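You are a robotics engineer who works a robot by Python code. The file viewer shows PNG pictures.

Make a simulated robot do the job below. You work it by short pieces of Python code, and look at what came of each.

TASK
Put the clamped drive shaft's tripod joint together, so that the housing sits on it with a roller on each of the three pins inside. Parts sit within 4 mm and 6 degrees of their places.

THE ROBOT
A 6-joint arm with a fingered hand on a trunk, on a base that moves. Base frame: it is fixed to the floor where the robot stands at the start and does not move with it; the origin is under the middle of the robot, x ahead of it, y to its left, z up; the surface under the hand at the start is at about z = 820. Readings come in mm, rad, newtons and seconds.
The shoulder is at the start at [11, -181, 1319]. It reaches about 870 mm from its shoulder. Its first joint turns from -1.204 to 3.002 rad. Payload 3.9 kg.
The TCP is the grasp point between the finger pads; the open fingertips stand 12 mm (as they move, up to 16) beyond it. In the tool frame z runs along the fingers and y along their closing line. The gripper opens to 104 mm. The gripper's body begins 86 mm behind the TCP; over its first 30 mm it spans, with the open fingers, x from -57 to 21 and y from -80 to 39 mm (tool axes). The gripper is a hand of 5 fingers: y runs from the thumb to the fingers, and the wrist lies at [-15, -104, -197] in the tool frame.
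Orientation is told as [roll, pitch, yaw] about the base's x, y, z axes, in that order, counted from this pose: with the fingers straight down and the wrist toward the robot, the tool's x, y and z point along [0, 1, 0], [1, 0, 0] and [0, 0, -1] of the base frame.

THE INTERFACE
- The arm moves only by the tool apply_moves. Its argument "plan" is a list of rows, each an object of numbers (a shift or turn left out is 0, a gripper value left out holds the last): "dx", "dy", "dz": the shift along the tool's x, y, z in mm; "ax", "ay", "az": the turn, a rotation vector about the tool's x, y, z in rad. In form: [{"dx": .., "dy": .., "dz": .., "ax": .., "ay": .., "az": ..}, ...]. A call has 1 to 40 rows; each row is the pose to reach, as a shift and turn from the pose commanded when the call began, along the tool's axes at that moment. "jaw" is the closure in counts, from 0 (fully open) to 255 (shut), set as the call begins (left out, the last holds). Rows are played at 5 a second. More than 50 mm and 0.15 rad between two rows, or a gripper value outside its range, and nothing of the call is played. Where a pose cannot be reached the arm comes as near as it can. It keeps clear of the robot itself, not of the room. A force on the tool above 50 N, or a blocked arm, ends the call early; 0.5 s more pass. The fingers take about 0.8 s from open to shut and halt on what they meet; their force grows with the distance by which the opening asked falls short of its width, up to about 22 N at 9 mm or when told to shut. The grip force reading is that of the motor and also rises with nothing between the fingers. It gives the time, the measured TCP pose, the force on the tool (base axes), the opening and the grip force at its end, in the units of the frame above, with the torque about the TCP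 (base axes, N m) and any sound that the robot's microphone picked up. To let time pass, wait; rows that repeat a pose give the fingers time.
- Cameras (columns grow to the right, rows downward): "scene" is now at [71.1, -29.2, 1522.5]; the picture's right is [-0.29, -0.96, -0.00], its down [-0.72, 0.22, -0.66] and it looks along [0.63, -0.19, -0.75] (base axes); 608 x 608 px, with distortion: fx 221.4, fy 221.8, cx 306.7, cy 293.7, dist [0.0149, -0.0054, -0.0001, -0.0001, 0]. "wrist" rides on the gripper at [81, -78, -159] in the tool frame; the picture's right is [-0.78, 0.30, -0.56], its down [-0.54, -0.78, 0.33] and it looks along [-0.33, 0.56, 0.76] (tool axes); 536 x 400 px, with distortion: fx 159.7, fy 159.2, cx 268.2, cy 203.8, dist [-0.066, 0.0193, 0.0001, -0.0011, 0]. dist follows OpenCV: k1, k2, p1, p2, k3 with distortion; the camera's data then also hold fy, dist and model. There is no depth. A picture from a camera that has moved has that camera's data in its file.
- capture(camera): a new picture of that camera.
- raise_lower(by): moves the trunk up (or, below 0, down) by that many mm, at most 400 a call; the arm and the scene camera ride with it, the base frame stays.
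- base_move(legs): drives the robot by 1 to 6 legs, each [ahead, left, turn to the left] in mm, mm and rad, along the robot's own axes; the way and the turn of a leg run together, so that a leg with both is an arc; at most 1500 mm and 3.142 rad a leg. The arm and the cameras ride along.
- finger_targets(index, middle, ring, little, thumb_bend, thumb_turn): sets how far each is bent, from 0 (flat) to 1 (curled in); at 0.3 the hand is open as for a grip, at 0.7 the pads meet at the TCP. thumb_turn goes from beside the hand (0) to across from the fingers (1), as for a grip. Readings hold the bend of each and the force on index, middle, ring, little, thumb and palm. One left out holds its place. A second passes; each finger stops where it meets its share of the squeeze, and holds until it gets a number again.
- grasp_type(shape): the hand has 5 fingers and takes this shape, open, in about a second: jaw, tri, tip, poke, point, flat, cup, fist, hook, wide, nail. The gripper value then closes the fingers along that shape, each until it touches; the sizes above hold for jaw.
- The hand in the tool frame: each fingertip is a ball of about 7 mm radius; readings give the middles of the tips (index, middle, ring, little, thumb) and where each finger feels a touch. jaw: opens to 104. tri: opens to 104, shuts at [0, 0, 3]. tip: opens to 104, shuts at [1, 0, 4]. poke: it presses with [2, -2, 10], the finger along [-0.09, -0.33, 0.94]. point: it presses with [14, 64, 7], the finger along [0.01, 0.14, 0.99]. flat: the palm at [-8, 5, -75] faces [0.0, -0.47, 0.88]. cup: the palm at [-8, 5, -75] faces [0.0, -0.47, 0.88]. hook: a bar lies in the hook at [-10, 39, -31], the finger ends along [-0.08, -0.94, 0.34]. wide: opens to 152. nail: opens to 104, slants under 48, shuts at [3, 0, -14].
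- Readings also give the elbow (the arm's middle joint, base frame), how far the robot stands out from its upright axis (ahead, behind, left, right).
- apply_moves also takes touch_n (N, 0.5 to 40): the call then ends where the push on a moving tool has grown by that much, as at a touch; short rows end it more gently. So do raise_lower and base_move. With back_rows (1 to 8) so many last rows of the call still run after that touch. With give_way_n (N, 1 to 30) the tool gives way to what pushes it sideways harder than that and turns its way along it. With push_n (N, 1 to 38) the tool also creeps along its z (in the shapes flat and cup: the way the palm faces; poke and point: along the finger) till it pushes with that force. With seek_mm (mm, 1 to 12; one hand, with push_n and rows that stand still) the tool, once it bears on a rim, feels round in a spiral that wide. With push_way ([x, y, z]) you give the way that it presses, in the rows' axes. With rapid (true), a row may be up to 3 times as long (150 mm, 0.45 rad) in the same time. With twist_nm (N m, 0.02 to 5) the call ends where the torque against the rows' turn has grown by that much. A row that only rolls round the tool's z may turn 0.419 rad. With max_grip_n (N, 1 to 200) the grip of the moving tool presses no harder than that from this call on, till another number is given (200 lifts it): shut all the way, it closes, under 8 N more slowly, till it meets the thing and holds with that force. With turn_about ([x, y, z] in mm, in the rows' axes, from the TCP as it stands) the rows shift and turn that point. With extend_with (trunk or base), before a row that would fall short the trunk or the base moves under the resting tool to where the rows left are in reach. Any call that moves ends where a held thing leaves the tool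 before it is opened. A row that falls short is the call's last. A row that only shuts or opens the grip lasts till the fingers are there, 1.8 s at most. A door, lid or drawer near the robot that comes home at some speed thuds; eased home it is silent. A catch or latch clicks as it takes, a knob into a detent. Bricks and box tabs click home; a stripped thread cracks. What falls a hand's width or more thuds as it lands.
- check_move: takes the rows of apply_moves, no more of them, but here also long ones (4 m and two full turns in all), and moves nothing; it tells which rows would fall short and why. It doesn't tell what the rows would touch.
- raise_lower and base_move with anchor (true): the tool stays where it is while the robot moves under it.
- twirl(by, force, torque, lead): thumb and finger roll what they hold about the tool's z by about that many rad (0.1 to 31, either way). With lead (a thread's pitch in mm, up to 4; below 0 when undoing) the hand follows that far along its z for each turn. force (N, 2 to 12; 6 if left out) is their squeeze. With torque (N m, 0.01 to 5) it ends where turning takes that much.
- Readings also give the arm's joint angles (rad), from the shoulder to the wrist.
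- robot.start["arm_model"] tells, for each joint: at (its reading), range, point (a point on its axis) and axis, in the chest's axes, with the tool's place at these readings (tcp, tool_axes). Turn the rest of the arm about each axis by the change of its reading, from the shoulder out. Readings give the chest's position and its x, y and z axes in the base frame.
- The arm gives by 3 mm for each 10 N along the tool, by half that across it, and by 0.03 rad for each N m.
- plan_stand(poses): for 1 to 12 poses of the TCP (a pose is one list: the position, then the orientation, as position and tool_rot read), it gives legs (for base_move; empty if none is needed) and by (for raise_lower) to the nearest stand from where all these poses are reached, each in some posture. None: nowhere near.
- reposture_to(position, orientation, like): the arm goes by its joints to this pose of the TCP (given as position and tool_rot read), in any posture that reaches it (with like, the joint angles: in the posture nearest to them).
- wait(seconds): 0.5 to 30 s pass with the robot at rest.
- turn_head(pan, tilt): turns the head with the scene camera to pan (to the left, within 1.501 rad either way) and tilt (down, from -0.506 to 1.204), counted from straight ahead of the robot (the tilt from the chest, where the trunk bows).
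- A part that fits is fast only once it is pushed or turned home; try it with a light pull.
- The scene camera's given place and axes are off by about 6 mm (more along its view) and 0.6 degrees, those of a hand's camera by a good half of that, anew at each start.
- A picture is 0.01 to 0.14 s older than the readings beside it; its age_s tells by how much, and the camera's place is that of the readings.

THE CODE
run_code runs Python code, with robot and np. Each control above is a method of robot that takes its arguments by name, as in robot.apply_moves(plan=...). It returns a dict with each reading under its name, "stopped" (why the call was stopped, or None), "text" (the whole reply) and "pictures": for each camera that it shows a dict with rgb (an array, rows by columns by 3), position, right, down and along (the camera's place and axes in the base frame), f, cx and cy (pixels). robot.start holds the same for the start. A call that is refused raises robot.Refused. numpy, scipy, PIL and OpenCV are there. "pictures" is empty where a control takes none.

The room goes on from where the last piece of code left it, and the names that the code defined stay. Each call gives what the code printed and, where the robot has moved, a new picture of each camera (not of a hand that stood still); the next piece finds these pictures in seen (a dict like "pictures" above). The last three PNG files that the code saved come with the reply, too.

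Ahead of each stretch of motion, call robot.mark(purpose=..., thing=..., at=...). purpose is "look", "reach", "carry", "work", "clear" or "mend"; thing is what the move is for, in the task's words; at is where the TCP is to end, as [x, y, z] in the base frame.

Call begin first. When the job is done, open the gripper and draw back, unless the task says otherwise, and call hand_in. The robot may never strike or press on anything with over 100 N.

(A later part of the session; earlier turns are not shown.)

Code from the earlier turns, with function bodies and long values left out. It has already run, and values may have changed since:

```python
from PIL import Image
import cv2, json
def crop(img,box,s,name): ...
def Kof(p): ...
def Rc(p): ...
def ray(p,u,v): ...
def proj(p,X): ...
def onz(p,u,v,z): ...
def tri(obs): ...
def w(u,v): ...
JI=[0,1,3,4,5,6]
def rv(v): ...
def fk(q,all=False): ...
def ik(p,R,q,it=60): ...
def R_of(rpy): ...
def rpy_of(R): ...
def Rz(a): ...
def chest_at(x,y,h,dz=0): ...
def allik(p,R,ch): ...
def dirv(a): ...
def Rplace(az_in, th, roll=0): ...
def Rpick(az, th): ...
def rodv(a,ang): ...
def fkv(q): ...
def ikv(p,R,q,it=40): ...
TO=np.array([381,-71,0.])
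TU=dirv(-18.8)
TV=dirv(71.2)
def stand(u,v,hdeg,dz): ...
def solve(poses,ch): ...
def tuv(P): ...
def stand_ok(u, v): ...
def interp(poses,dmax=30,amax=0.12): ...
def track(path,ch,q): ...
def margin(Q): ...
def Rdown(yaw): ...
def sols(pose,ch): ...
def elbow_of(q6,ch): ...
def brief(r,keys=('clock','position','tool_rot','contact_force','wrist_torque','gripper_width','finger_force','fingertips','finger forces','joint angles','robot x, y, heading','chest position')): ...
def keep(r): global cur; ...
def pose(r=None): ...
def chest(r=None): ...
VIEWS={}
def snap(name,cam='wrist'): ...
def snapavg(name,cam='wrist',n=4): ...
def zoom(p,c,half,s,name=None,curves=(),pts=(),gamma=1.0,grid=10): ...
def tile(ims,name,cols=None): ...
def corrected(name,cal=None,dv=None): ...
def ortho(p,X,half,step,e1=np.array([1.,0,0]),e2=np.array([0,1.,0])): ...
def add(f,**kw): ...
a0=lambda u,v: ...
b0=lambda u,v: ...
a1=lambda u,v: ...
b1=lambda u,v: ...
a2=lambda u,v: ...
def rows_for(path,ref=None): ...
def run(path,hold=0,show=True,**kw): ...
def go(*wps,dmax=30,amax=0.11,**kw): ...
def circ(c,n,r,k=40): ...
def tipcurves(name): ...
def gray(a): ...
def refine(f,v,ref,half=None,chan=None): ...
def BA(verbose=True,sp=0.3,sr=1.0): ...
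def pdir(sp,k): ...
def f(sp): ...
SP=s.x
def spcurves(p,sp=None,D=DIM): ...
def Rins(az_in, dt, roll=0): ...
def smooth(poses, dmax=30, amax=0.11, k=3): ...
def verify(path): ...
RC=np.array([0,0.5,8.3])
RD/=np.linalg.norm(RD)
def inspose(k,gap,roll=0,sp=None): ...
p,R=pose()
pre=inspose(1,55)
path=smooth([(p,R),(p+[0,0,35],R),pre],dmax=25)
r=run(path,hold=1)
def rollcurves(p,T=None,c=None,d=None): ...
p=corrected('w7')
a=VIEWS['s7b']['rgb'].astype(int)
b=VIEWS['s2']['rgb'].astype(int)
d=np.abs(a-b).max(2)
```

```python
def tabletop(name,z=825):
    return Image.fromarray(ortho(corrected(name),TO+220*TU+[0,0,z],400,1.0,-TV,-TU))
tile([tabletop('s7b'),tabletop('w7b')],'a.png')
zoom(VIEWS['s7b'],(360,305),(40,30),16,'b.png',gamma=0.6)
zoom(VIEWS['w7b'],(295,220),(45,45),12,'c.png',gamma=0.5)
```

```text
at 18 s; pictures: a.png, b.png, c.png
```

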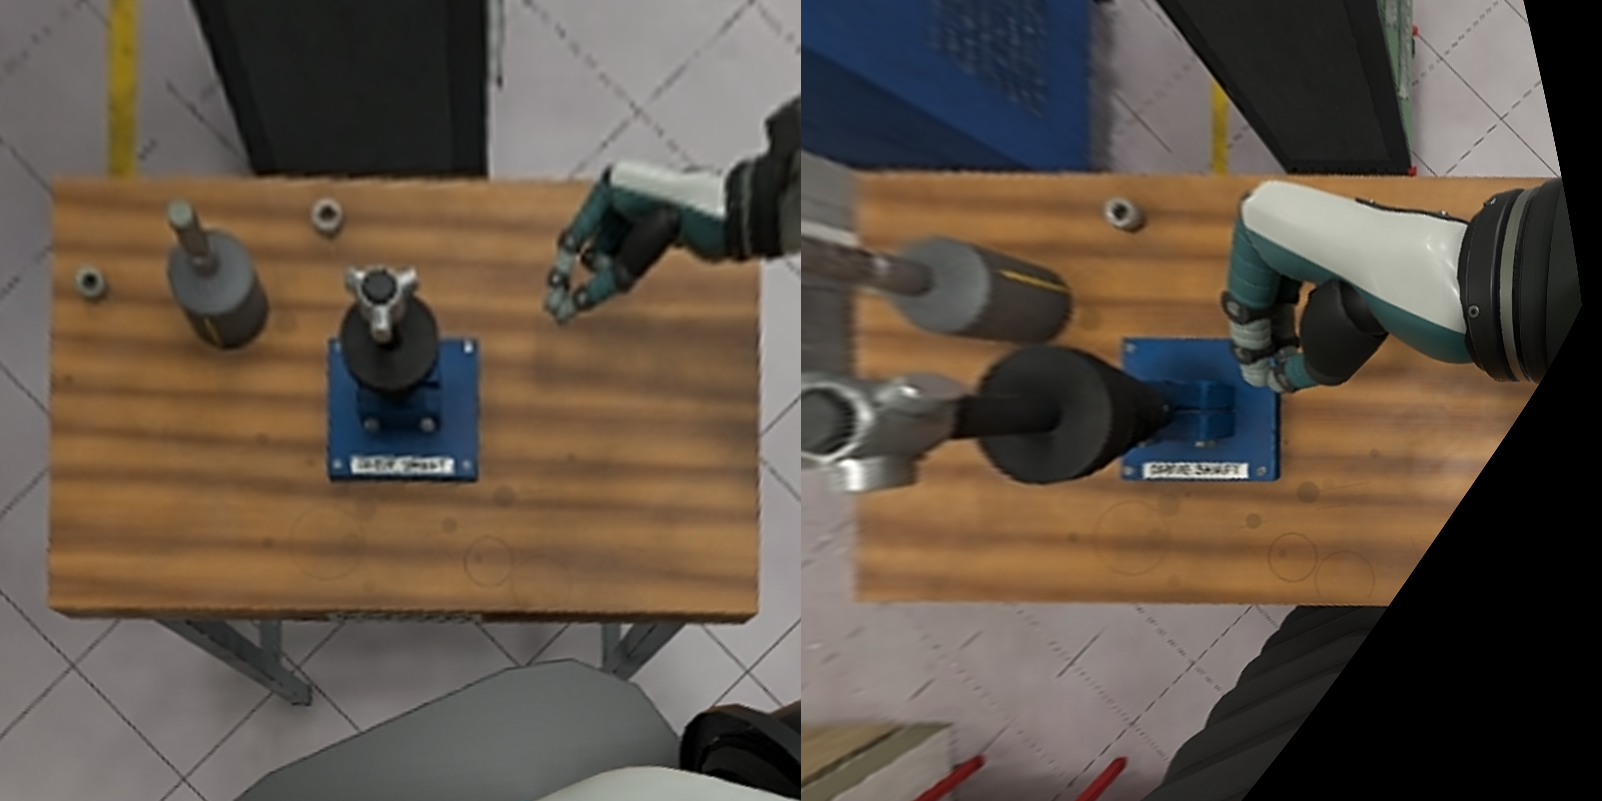

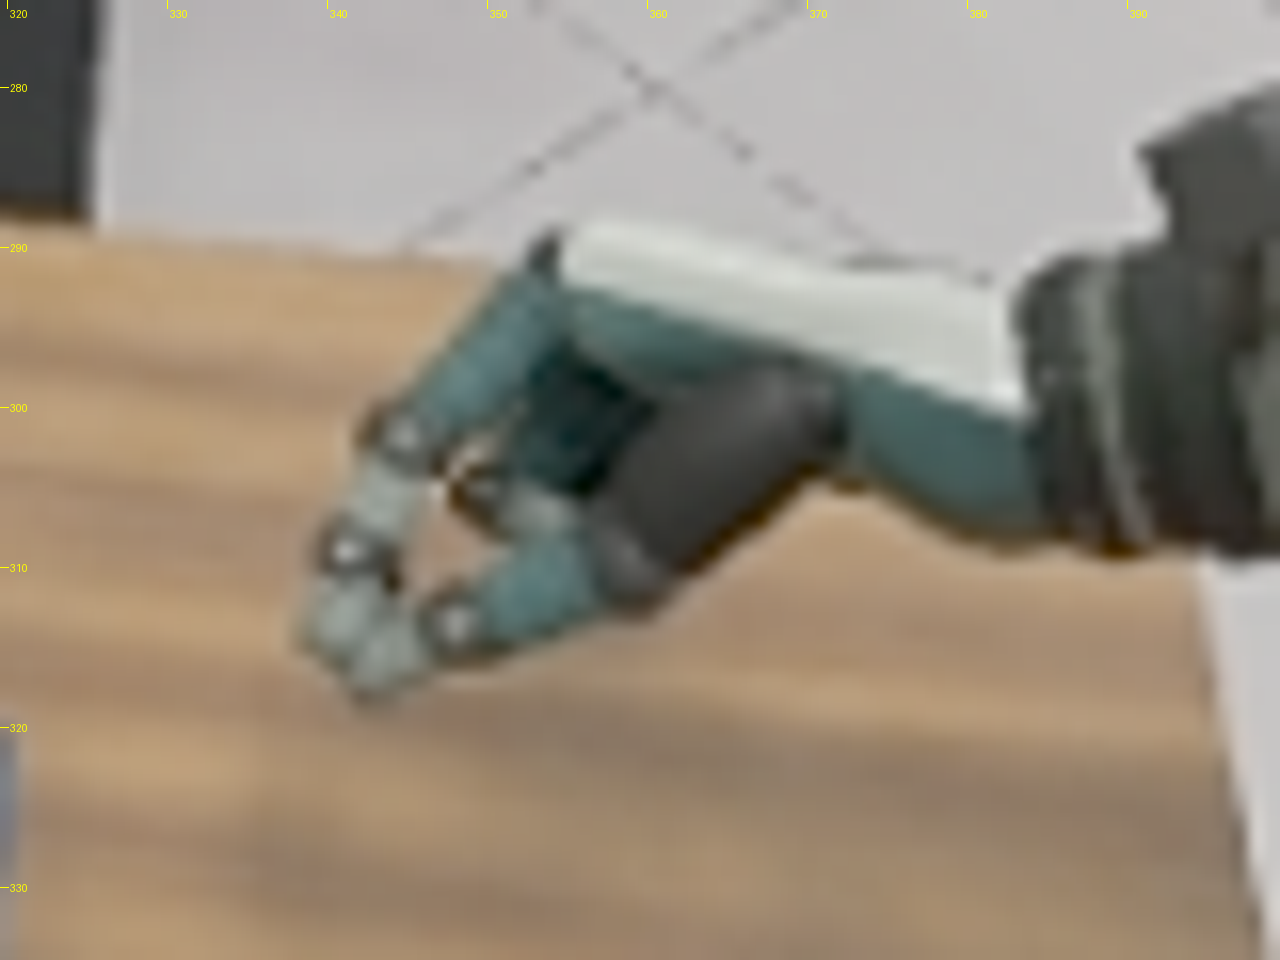

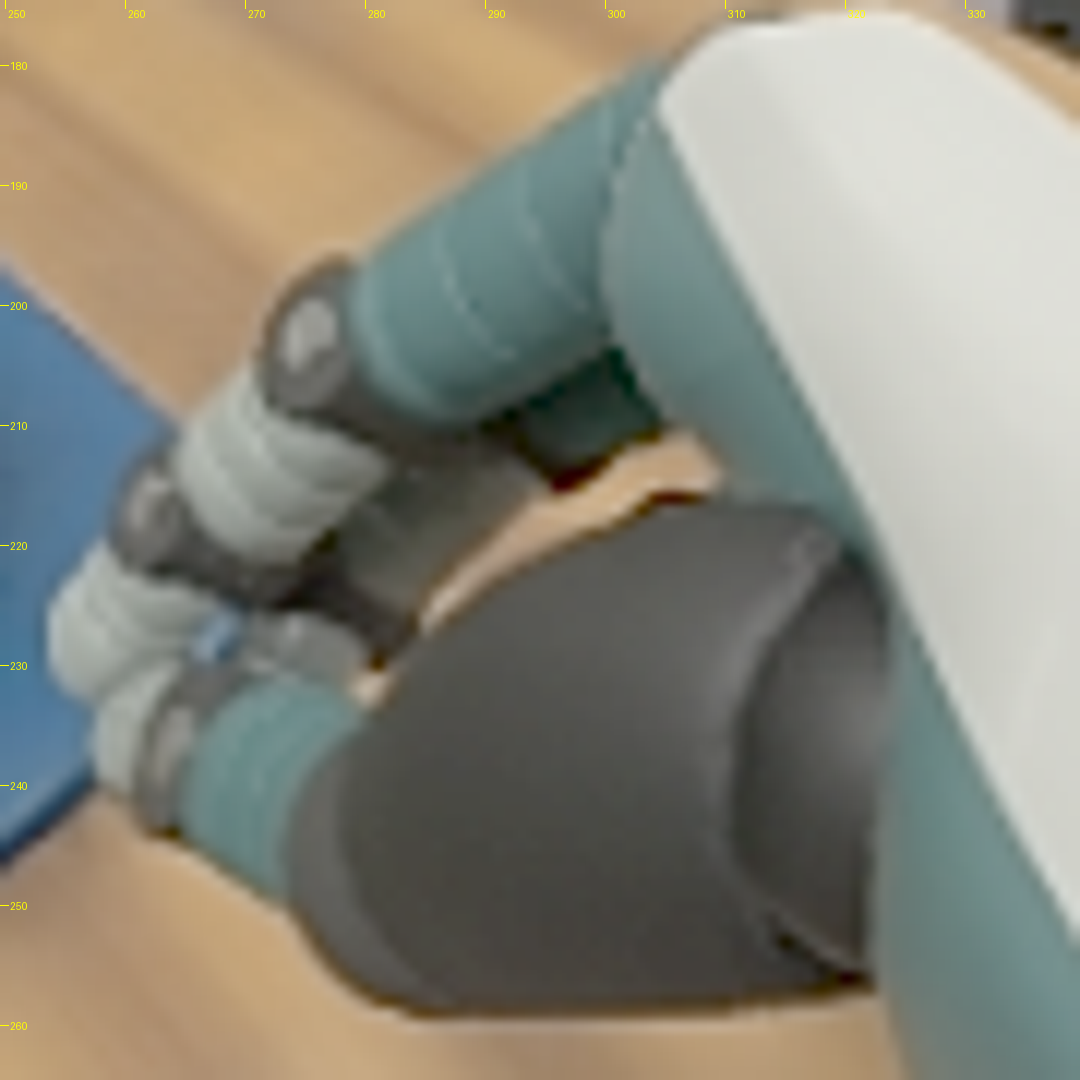

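```python
robot.mark(purpose='mend',thing='roller',at=[440,-420,960])
path=smooth([pose(),(np.array([440,-420,960.]),Rdown(15))],dmax=30)
Q=verify(path)
r=run(path,jaw=60);print(r['text'])
snapavg('s8','scene',6);snapavg('w8','wrist',6)
Image.fromarray(VIEWS['s8']['rgb'][150:500,100:560]).resize((460*3,350*3),Image.BICUBIC).save('b.png')
Image.fromarray(VIEWS['w8']['rgb']).resize((1608,1200),Image.BICUBIC).save('c.png')
```

```text
model ok False 6 11 margins [0.57 1.07 1.32 1.18 0.89 2.67] min|q5| 0.37 max step 0.37 end [-0.58  1.5   0.    2.06  1.45 -0.37  0.33]
would fall short: row 7, 8, 9, 10, 11 (row 7: the arm can't take that pose from this posture; short by 20.0 mm and 0.105 rad; no clear posture reaches the last pose from here; it does with the base -100.0 mm ahead and 0.0 to the left; it does with the tool turned by [-0.14, 0.506, 0.0] rad about the base axes; with extend_with the robot looks for a place from which the rows are in reach)
fingertips at the last pose, as now bent (base frame): [[440.0, -410.0, 958.0], [445.0, -427.0, 958.0], [439.0, -445.0, 1021.0], [441.0, -456.0, 1027.0], [437.0, -420.0, 959.0]]
stopped: None | clock: 20.5 | position: [490.8, -360.6, 945.8] | tool_rot: [0.419, 0.01, 0.269] | contact_force: [-0.2, 0.9, -0.5] | wrist_torque: [0.01, 0.01, -0.01] | gripper_width: 80.7 | finger_force: 0.1 | fingertips: [[8.6, 47.1, 4.3], [-8.5, 46.9, 3.7], [-25.0, -7.3, -55.6], [-35.9, -7.8, -62.2], [1.1, -47.0, 3.2]] | finger forces: [0.0, 0.0, 0.0, 0.1, 0.1, 0.0] | joint angles: [-0.614, 1.543, 0.0, 2.08, 1.4, -0.318, 0.403] | robot x, y, heading: [92.5, -53.4, 0.083] | chest position: [62.7, -63.0, 1318.2]
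clock: 20.5
position: [490.8, -360.6, 945.8]
tool_rot: [0.419, 0.01, 0.269]
contact_force: [-0.2, 0.9, -0.5]
wrist_torque: [0.01, 0.01, -0.01]
gripper_width: 80.7
finger_force: 0.1
shape: tri
bend: [0.39, 0.4, 0.95, 0.96, 0.39, 0.99]
finger forces: [0.0, 0.0, 0.0, 0.1, 0.1, 0.0]
fingertips: [[8.6, 47.1, 4.3], [-8.5, 46.9, 3.7], [-25.0, -7.3, -55.6], [-35.9, -7.8, -62.2], [1.1, -47.0, 3.2]]
joint angles: [-0.614, 1.543, 0.0, 2.08, 1.4, -0.318, 0.403]
elbow: [162.2, -563.1, 1296.5]
out of reach, approached as far as the arm can: row 7 (row 7: the arm can't take that pose from this posture; short by 22.0 mm and 0.105 rad)
joints allow a turn about the tool's z of: [0.0, 0.0]
trunk travel left (down, up): [-421.0, 36.0]
robot x, y, heading: [92.5, -53.4, 0.083]
stands out: [450.0, 320.0, 293.0, 584.0]
chest position: [62.7, -63.0, 1318.2]
chest axes: [[0.9963, 0.0856, -0.0045], [-0.0856, 0.9963, 0.0039], [0.0048, -0.0035, 1.0]]
head pan, tilt: [-0.298, 0.845]
at 20 s; pictures: scene, wrist, b.png, c.png
```

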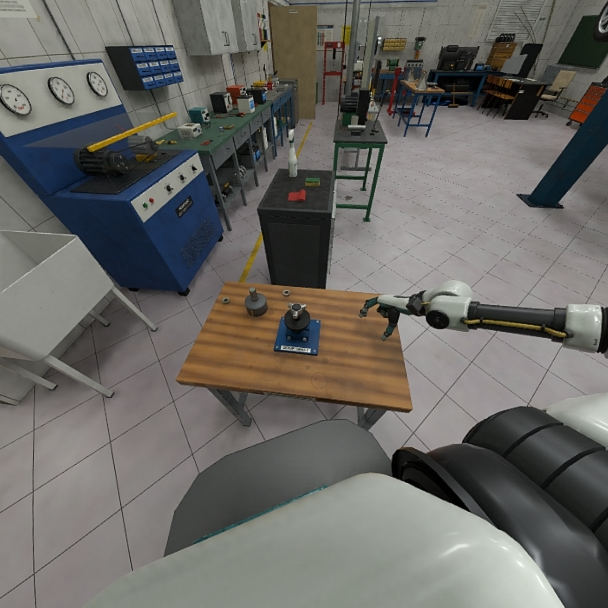

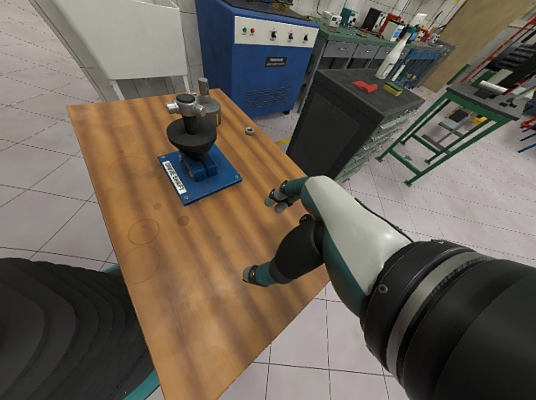

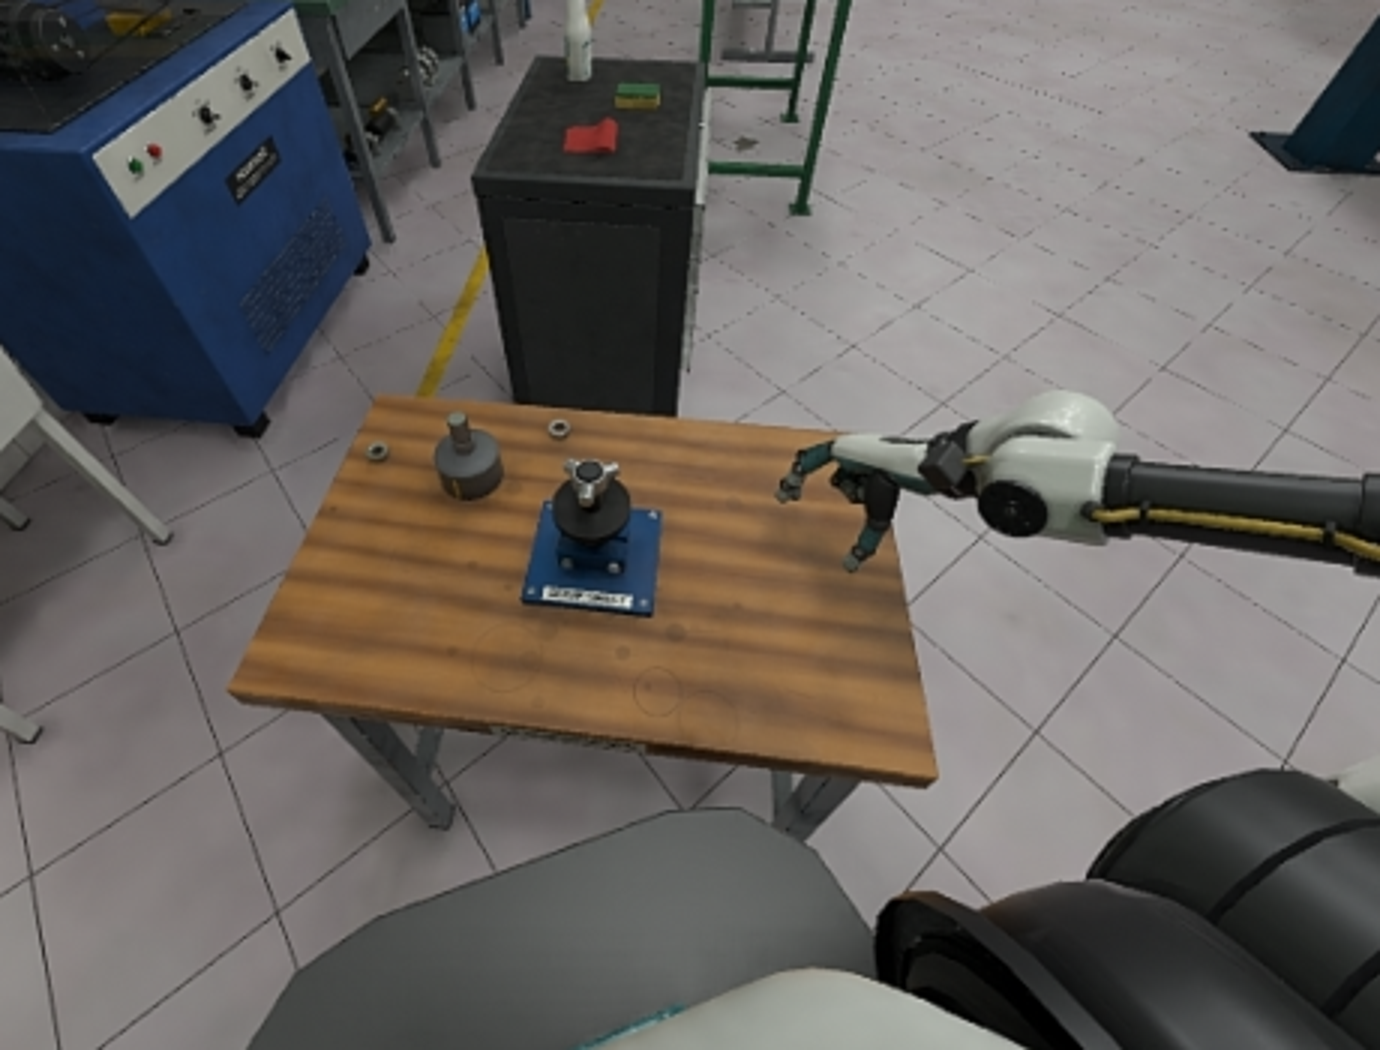

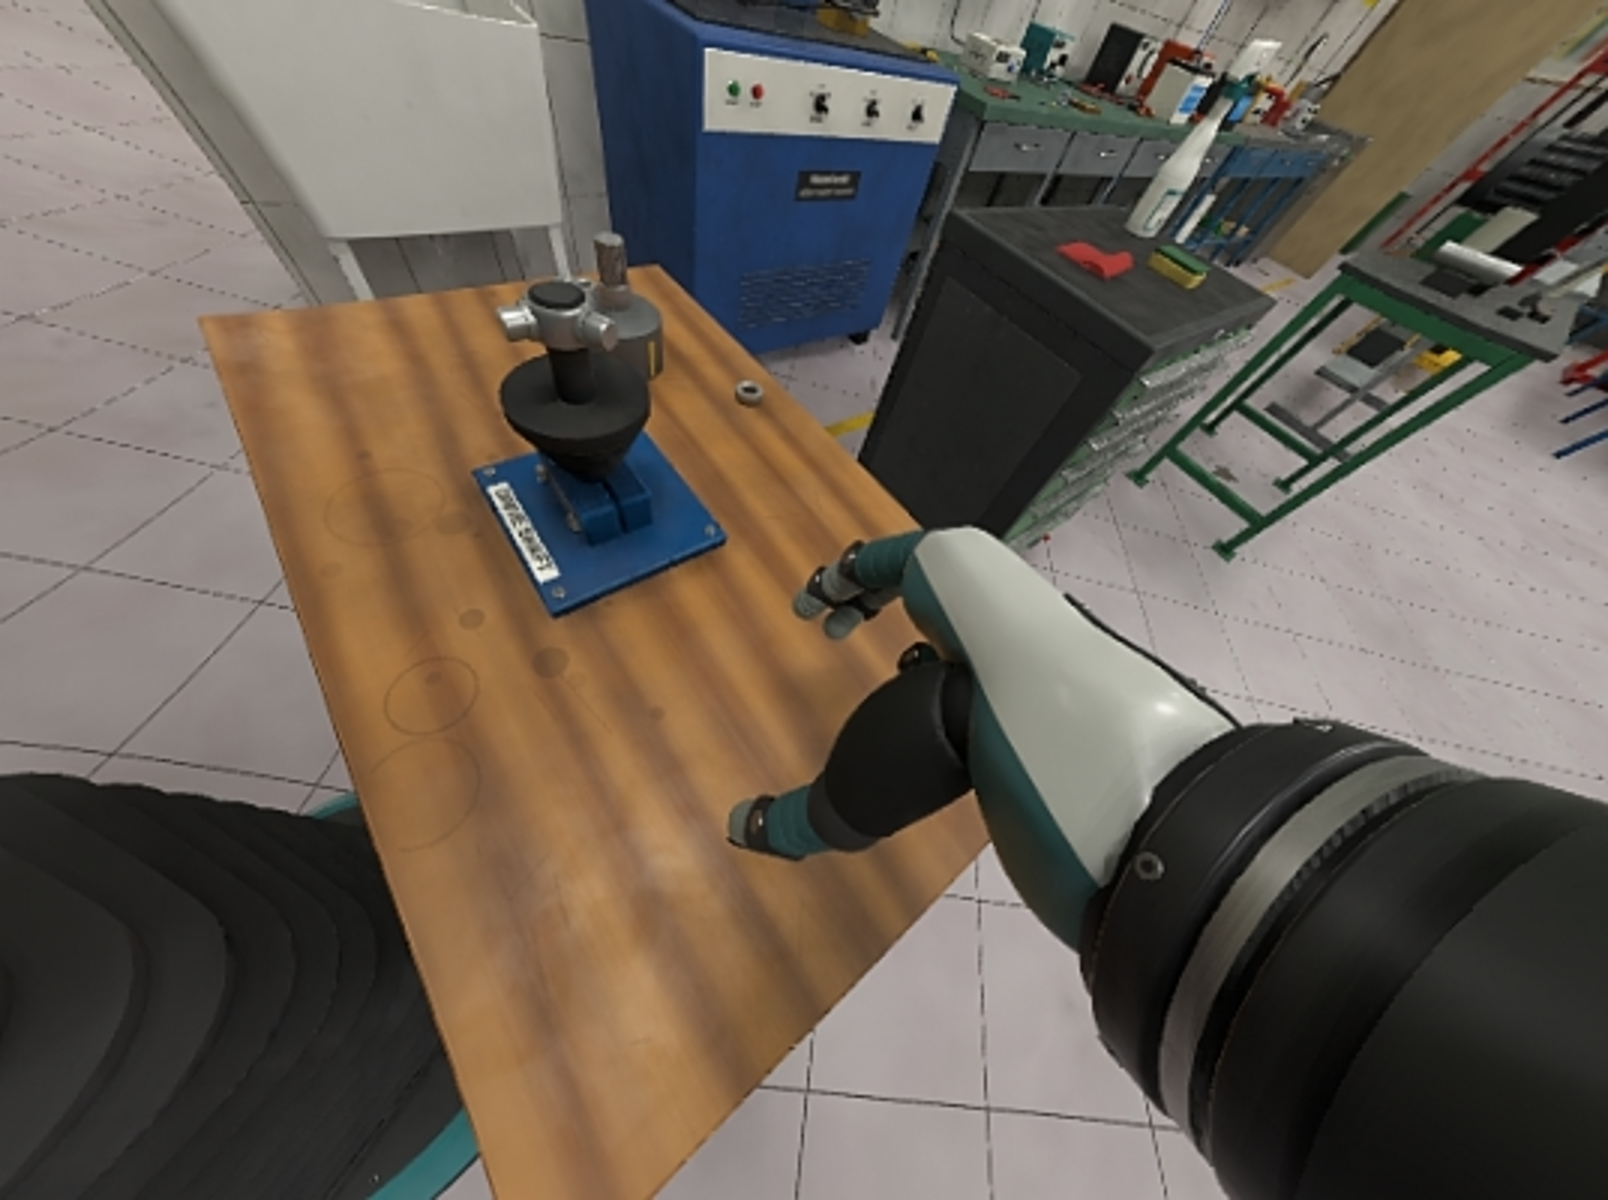

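```python
tile([tabletop('s8'),tabletop('w8')],'a.png')
Image.fromarray(VIEWS['s8']['rgb']).resize((1520,1520),Image.BICUBIC).save('b.png')
def floorview(name): return Image.fromarray(ortho(corrected(name),TO+220*TU+[0,0,5],1200,3.0,-TV,-TU))
tile([floorview(v) for v in ('s8','w8','s7b','w7b')],'c.png',2)
```

```text
at 20 s; pictures: a.png, b.png, c.png
```

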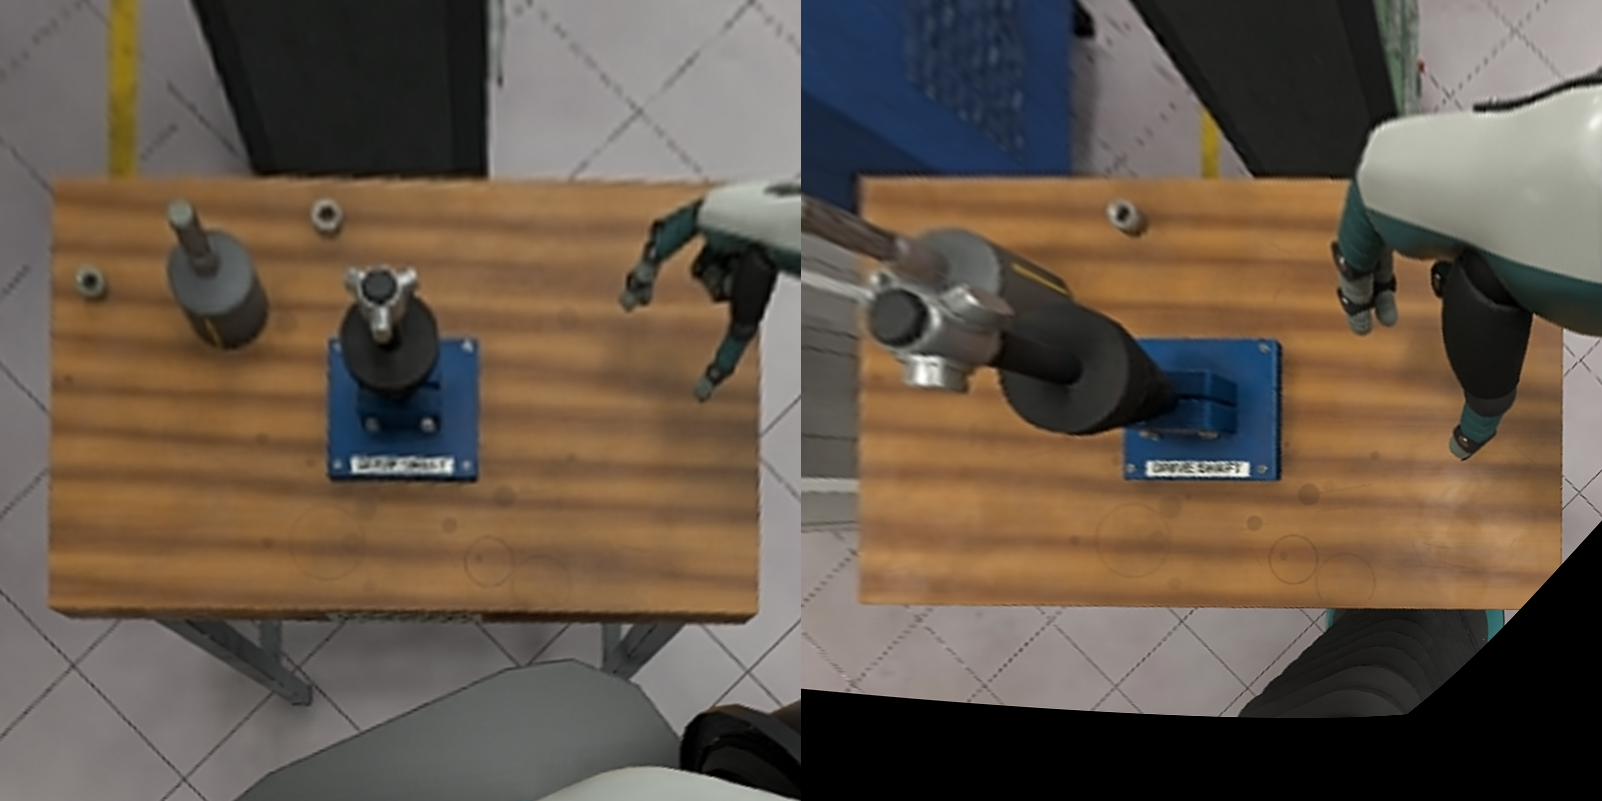

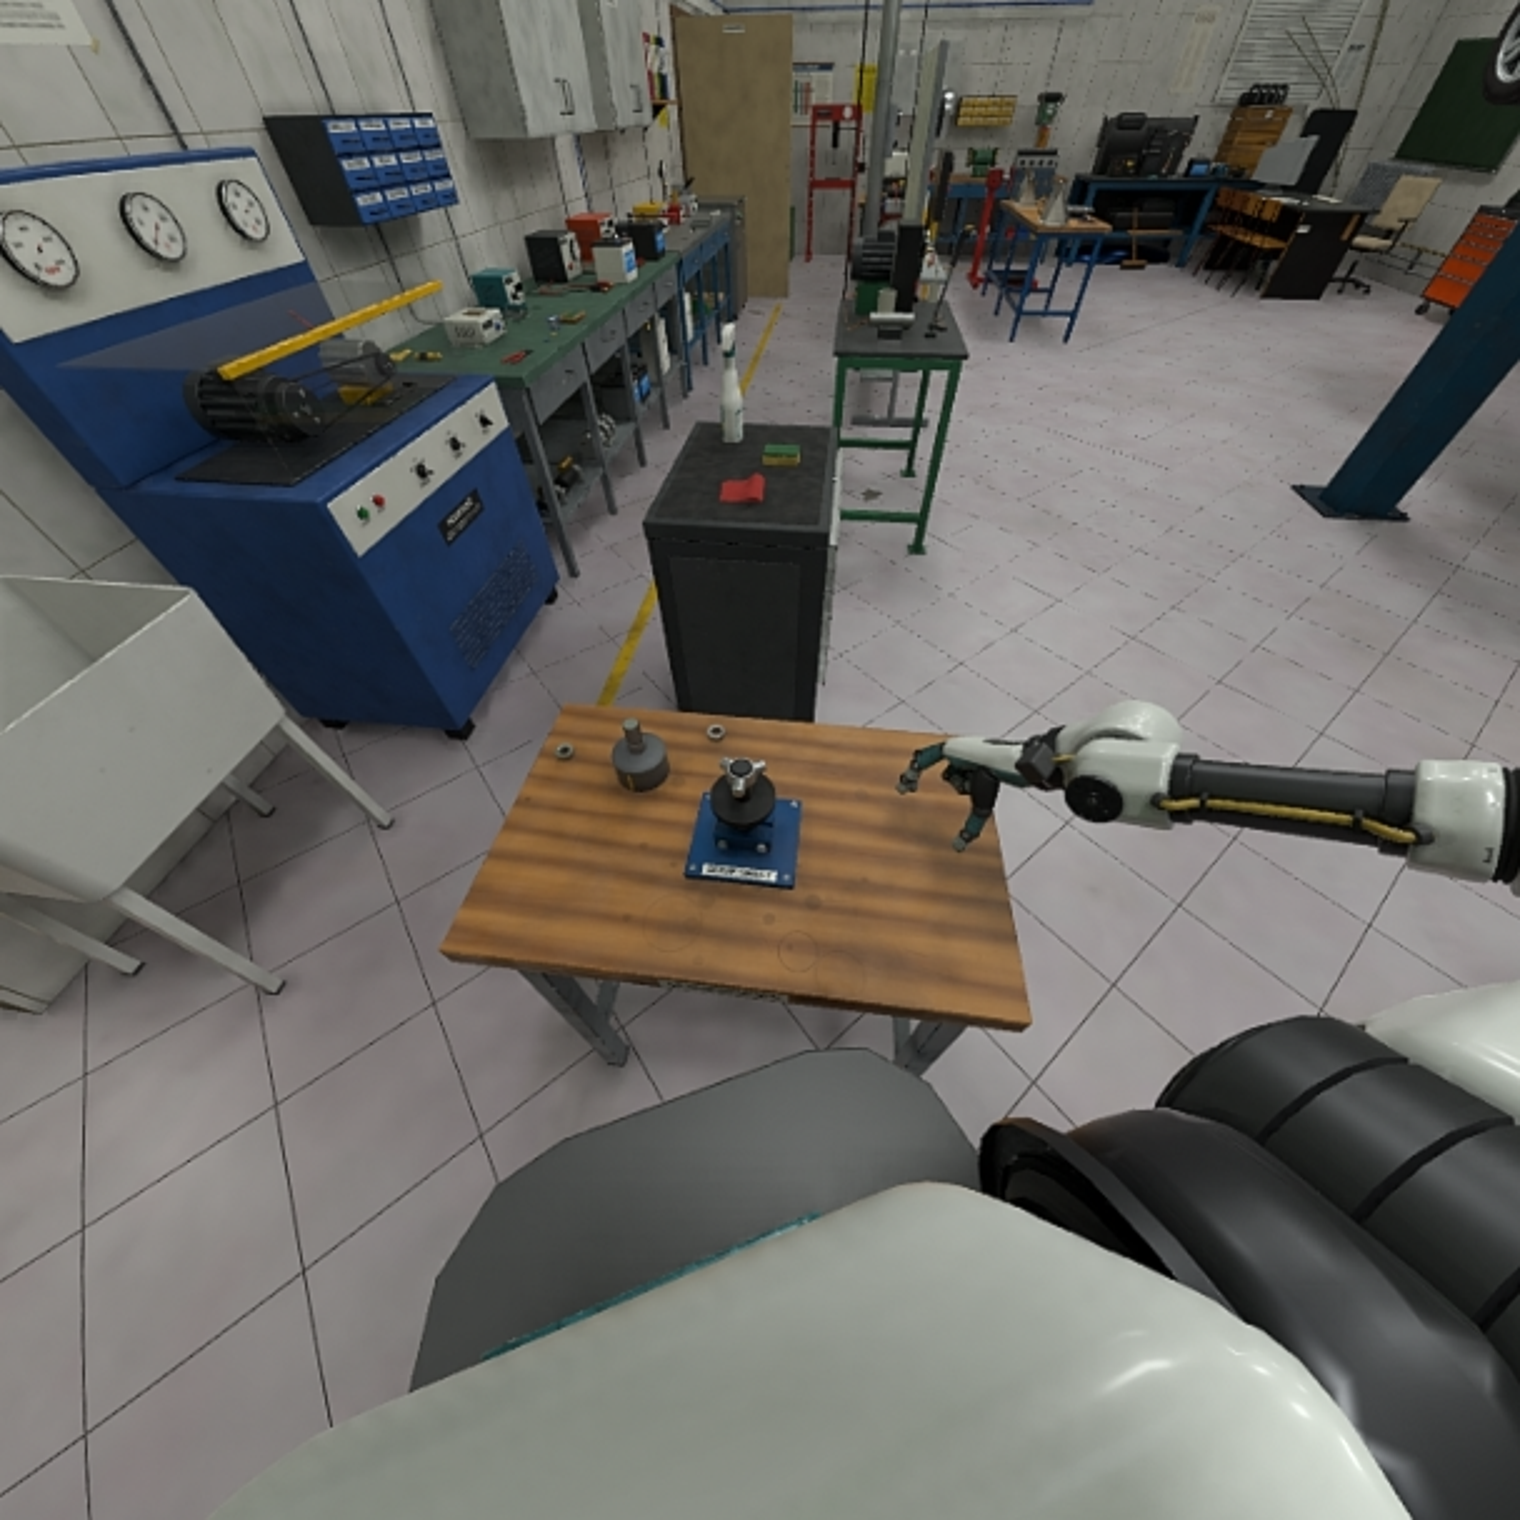

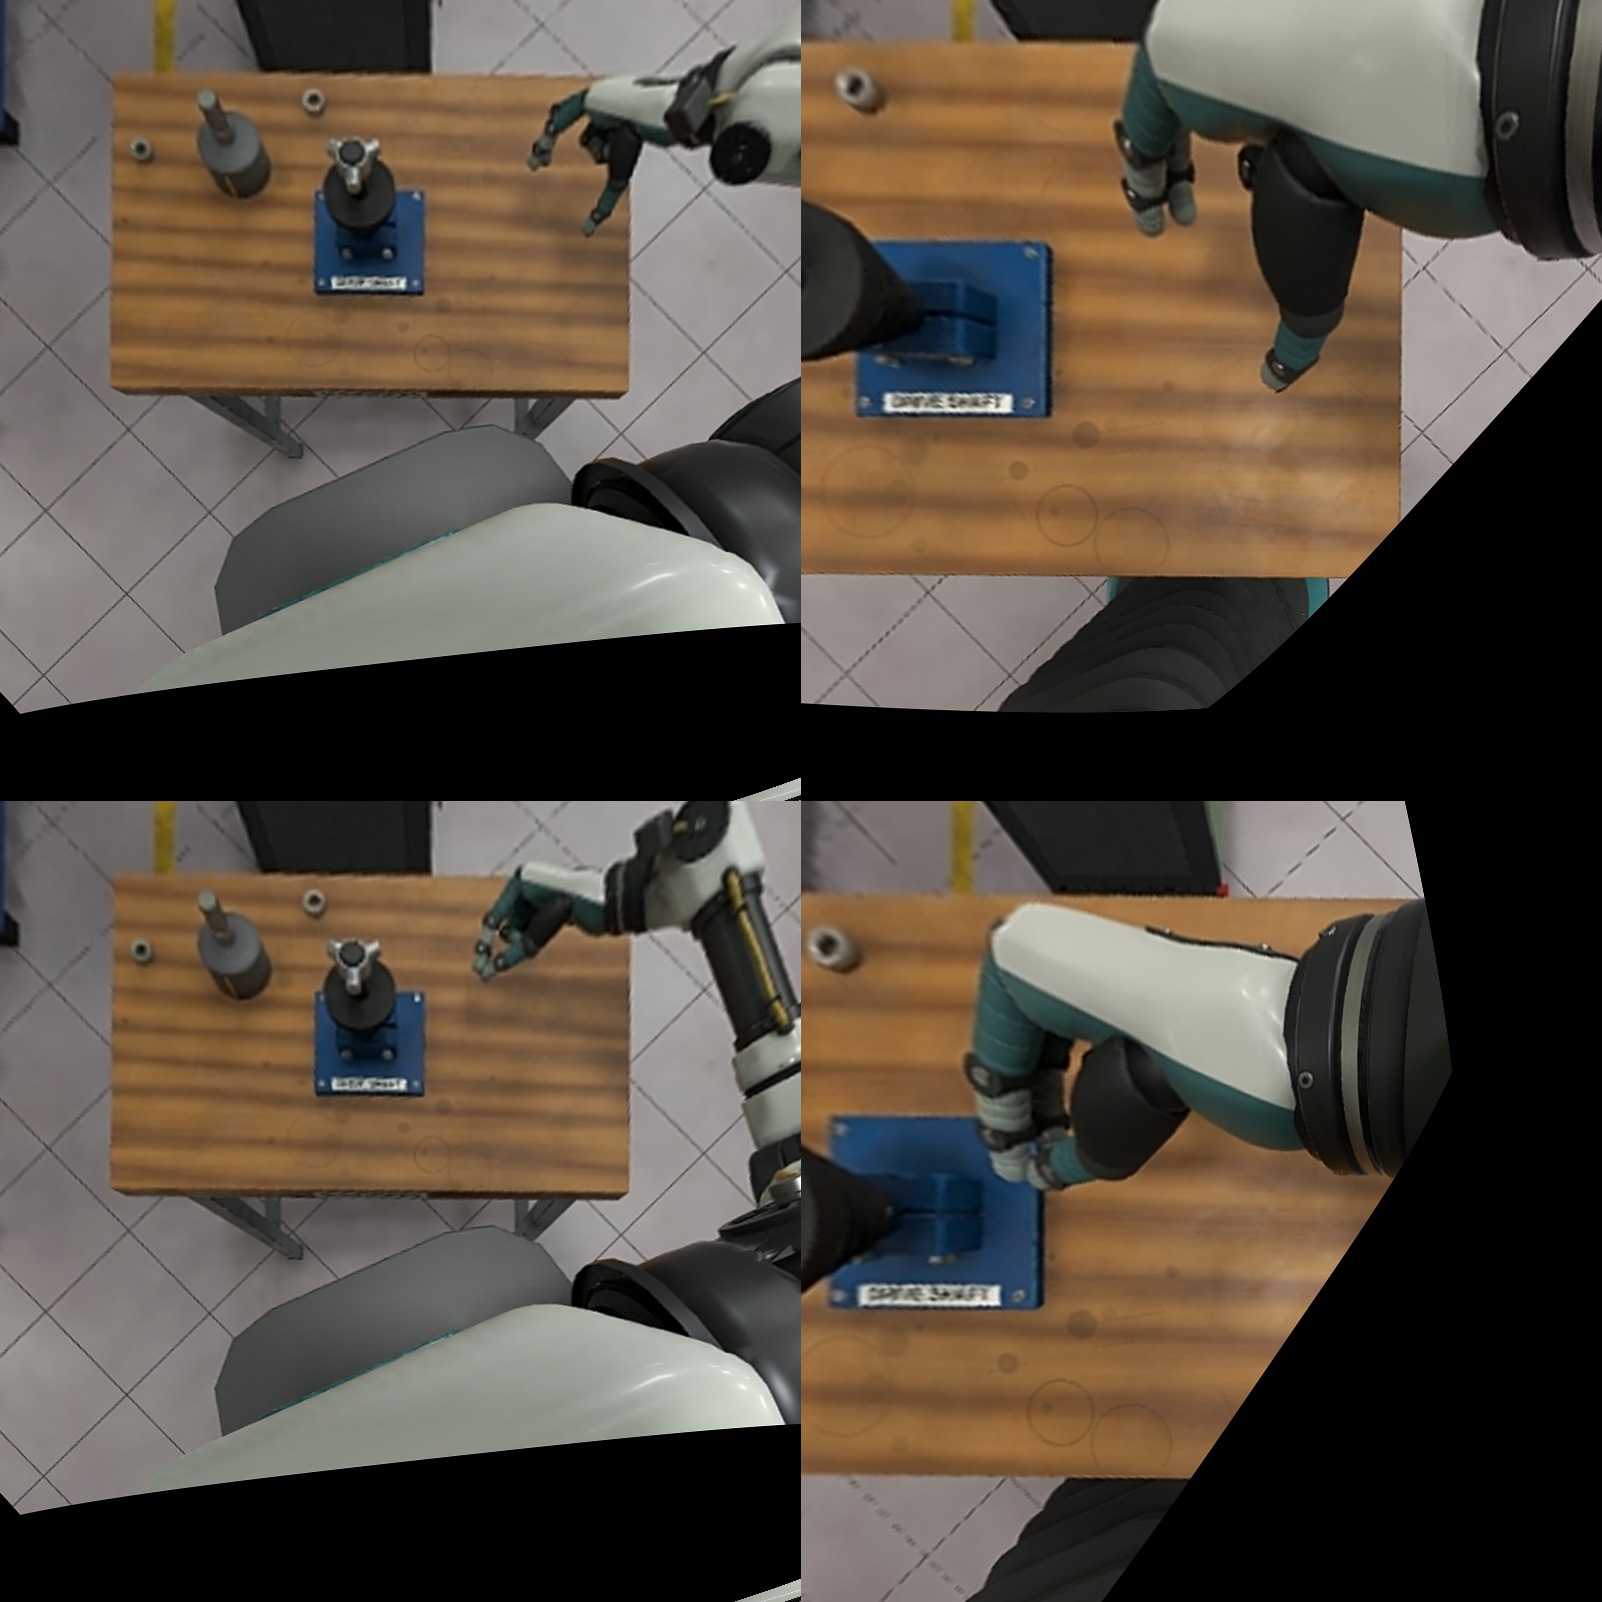

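```python
ch=chest();qn=np.array(cur['joint angles'])
for P_,yaw in (([560,-250,1070],5),([600,-230,1070],5),([600,-260,1080],15)):
    print(P_,sols((np.array(P_,float),Rdown(yaw)),ch))
for z in (12,30,60,100):
    for tilt in (0,-0.4):
        print(z,tilt,robot.plan_stand(poses=[[100,-500,z]+rpy_of(Rdown(-90)@rv([tilt,0,0])).tolist()])['text'].replace('\n',' '),robot.plan_stand(poses=[[100,-500,z]+rpy_of(Rdown(0)@rv([-tilt,0,0])).tolist()])['text'].replace('\n',' '))
```

```text
[560, -250, 1070] [[-0.68, 2.44, 2.27, 0.31, -0.53, 2.18], [0.39, 0.03, 2.21, 0.03, -1.95, 0.02]]
[600, -230, 1070] [[0.48, -0.05, 2.05, -0.05, -1.88, -0.03]]
[600, -260, 1080] [[-0.69, 2.45, 2.08, 0.27, -0.26, 2.07], [0.48, 0.18, 2.08, 0.3, -1.9, -0.01]]
12 0 legs: None by: None legs: None by: None
12 -0.4 legs: None by: None legs: None by: None
30 0 legs: None by: None legs: None by: None
30 -0.4 legs: None by: None legs: None by: None
60 0 legs: None by: None legs: None by: None
60 -0.4 legs: None by: None legs: [[-150.0, -150.0, 0.0], [0.0, 0.0, -0.262]] by: -400.0
100 0 legs: [[-225.0, -75.0, 0.0]] by: -400.0 legs: [[-225.0, -150.0, 0.0]] by: -400.0
100 -0.4 legs: None by: None legs: [[-150.0, -150.0, 0.0]] by: -400.0
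at 20 s; pictures: scene, wrist
```

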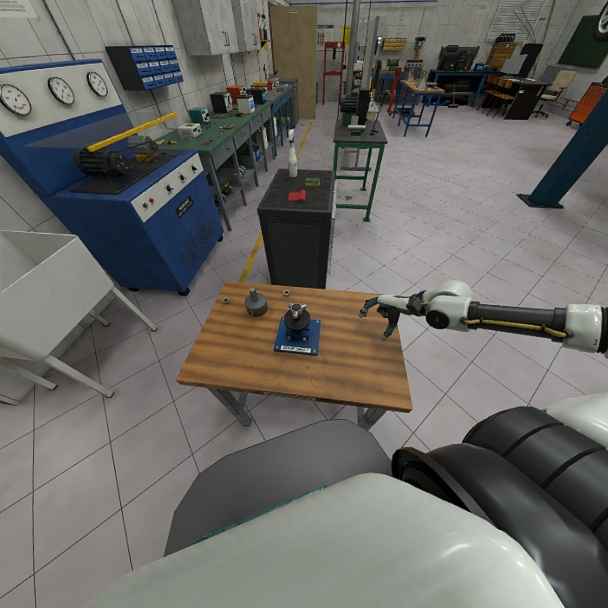

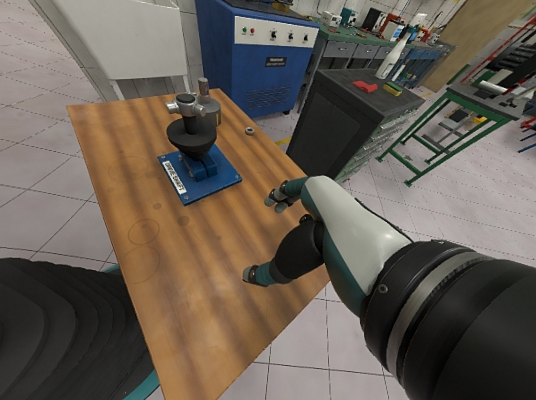

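```python
def repose(P,R,pick=lambda q:q[1]<1.4 and q[4]<0 and abs(q[3])<1.5,dry=False):
    ch=chest();qn=np.array(cur['joint angles'])
    L=[q for q in sols((np.array(P,float),R),ch) if pick(q)];q6=min(L,key=lambda q:np.abs(np.array(q)-qn[JI]).sum());qt=np.zeros(7);qt[JI]=q6;print('target q',qt)
    for a in np.linspace(0,1,7):
        p,R_,pts,_=fk(qn+(qt-qn)*a,True);print('  tcp',(ch[0]+ch[1]@p).round(),'z',(ch[1]@R_)[:,2].round(2),'elbow',(ch[0]+ch[1]@pts[2]).round(),'wrist',(ch[0]+ch[1]@pts[4]).round())
    if dry: return
    r=keep(robot.reposture_to(position=list(map(float,P)),orientation=rpy_of(R).tolist(),like=qt.tolist()));brief(r);return r
robot.mark(purpose='mend',thing='roller',at=[620,-310,1050])
repose([620,-310,1050],Rdown(15))
snapavg('s9','scene',6);snapavg('w9','wrist',6)
Image.fromarray(VIEWS['s9']['rgb'][150:500,100:560]).resize((460*3,350*3),Image.BICUBIC).save('b.png')
Image.fromarray(VIEWS['w9']['rgb']).resize((1608,1200),Image.BICUBIC).save('c.png')
```

```text
target q [ 0.42  0.38  0.    1.98  0.48 -1.71  0.02]
  tcp [ 491. -356.  950.] z [-0.12  0.39 -0.91] elbow [ 165. -564. 1294.] wrist [ 417. -474. 1125.]
  tcp [ 512. -372.  957.] z [-0.06  0.29 -0.95] elbow [ 140. -558. 1240.] wrist [ 427. -473. 1137.]
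  tcp [ 536. -381.  964.] z [-0.    0.2  -0.98] elbow [ 136. -538. 1182.] wrist [ 441. -465. 1149.]
  tcp [ 561. -380.  975.] z [ 0.03  0.12 -0.99] elbow [ 151. -505. 1127.] wrist [ 459. -448. 1162.]
  tcp [ 586. -368.  991.] z [ 0.05  0.06 -1.  ] elbow [ 183. -461. 1084.] wrist [ 481. -423. 1181.]
  tcp [ 606. -344. 1016.] z [ 0.04  0.02 -1.  ] elbow [ 228. -407. 1056.] wrist [ 503. -390. 1208.]
  tcp [ 620. -309. 1050.] z [ 0. -0. -1.] elbow [ 279. -345. 1050.] wrist [ 522. -350. 1247.]
stopped: None | clock: 24.2 | position: [619.8, -308.7, 1049.4] | tool_rot: [0.002, 0.003, 0.259] | contact_force: [-1.4, 0.1, -0.3] | wrist_torque: [-0.05, -0.03, 0.0] | gripper_width: 80.7 | finger_force: 0.1 | fingertips: [[8.6, 47.1, 4.3], [-8.5, 46.9, 3.7], [-25.0, -7.3, -55.6], [-35.9, -7.8, -62.2], [1.1, -47.0, 3.2]] | finger forces: [0.0, 0.1, 0.0, 0.0, 0.0, 0.1] | joint angles: [0.428, 0.368, 0.0, 1.983, 0.469, -1.728, 0.023] | robot x, y, heading: [92.5, -53.4, 0.083] | chest position: [62.8, -63.0, 1317.6]
at 24 s; pictures: scene, wrist, b.png, c.png
```

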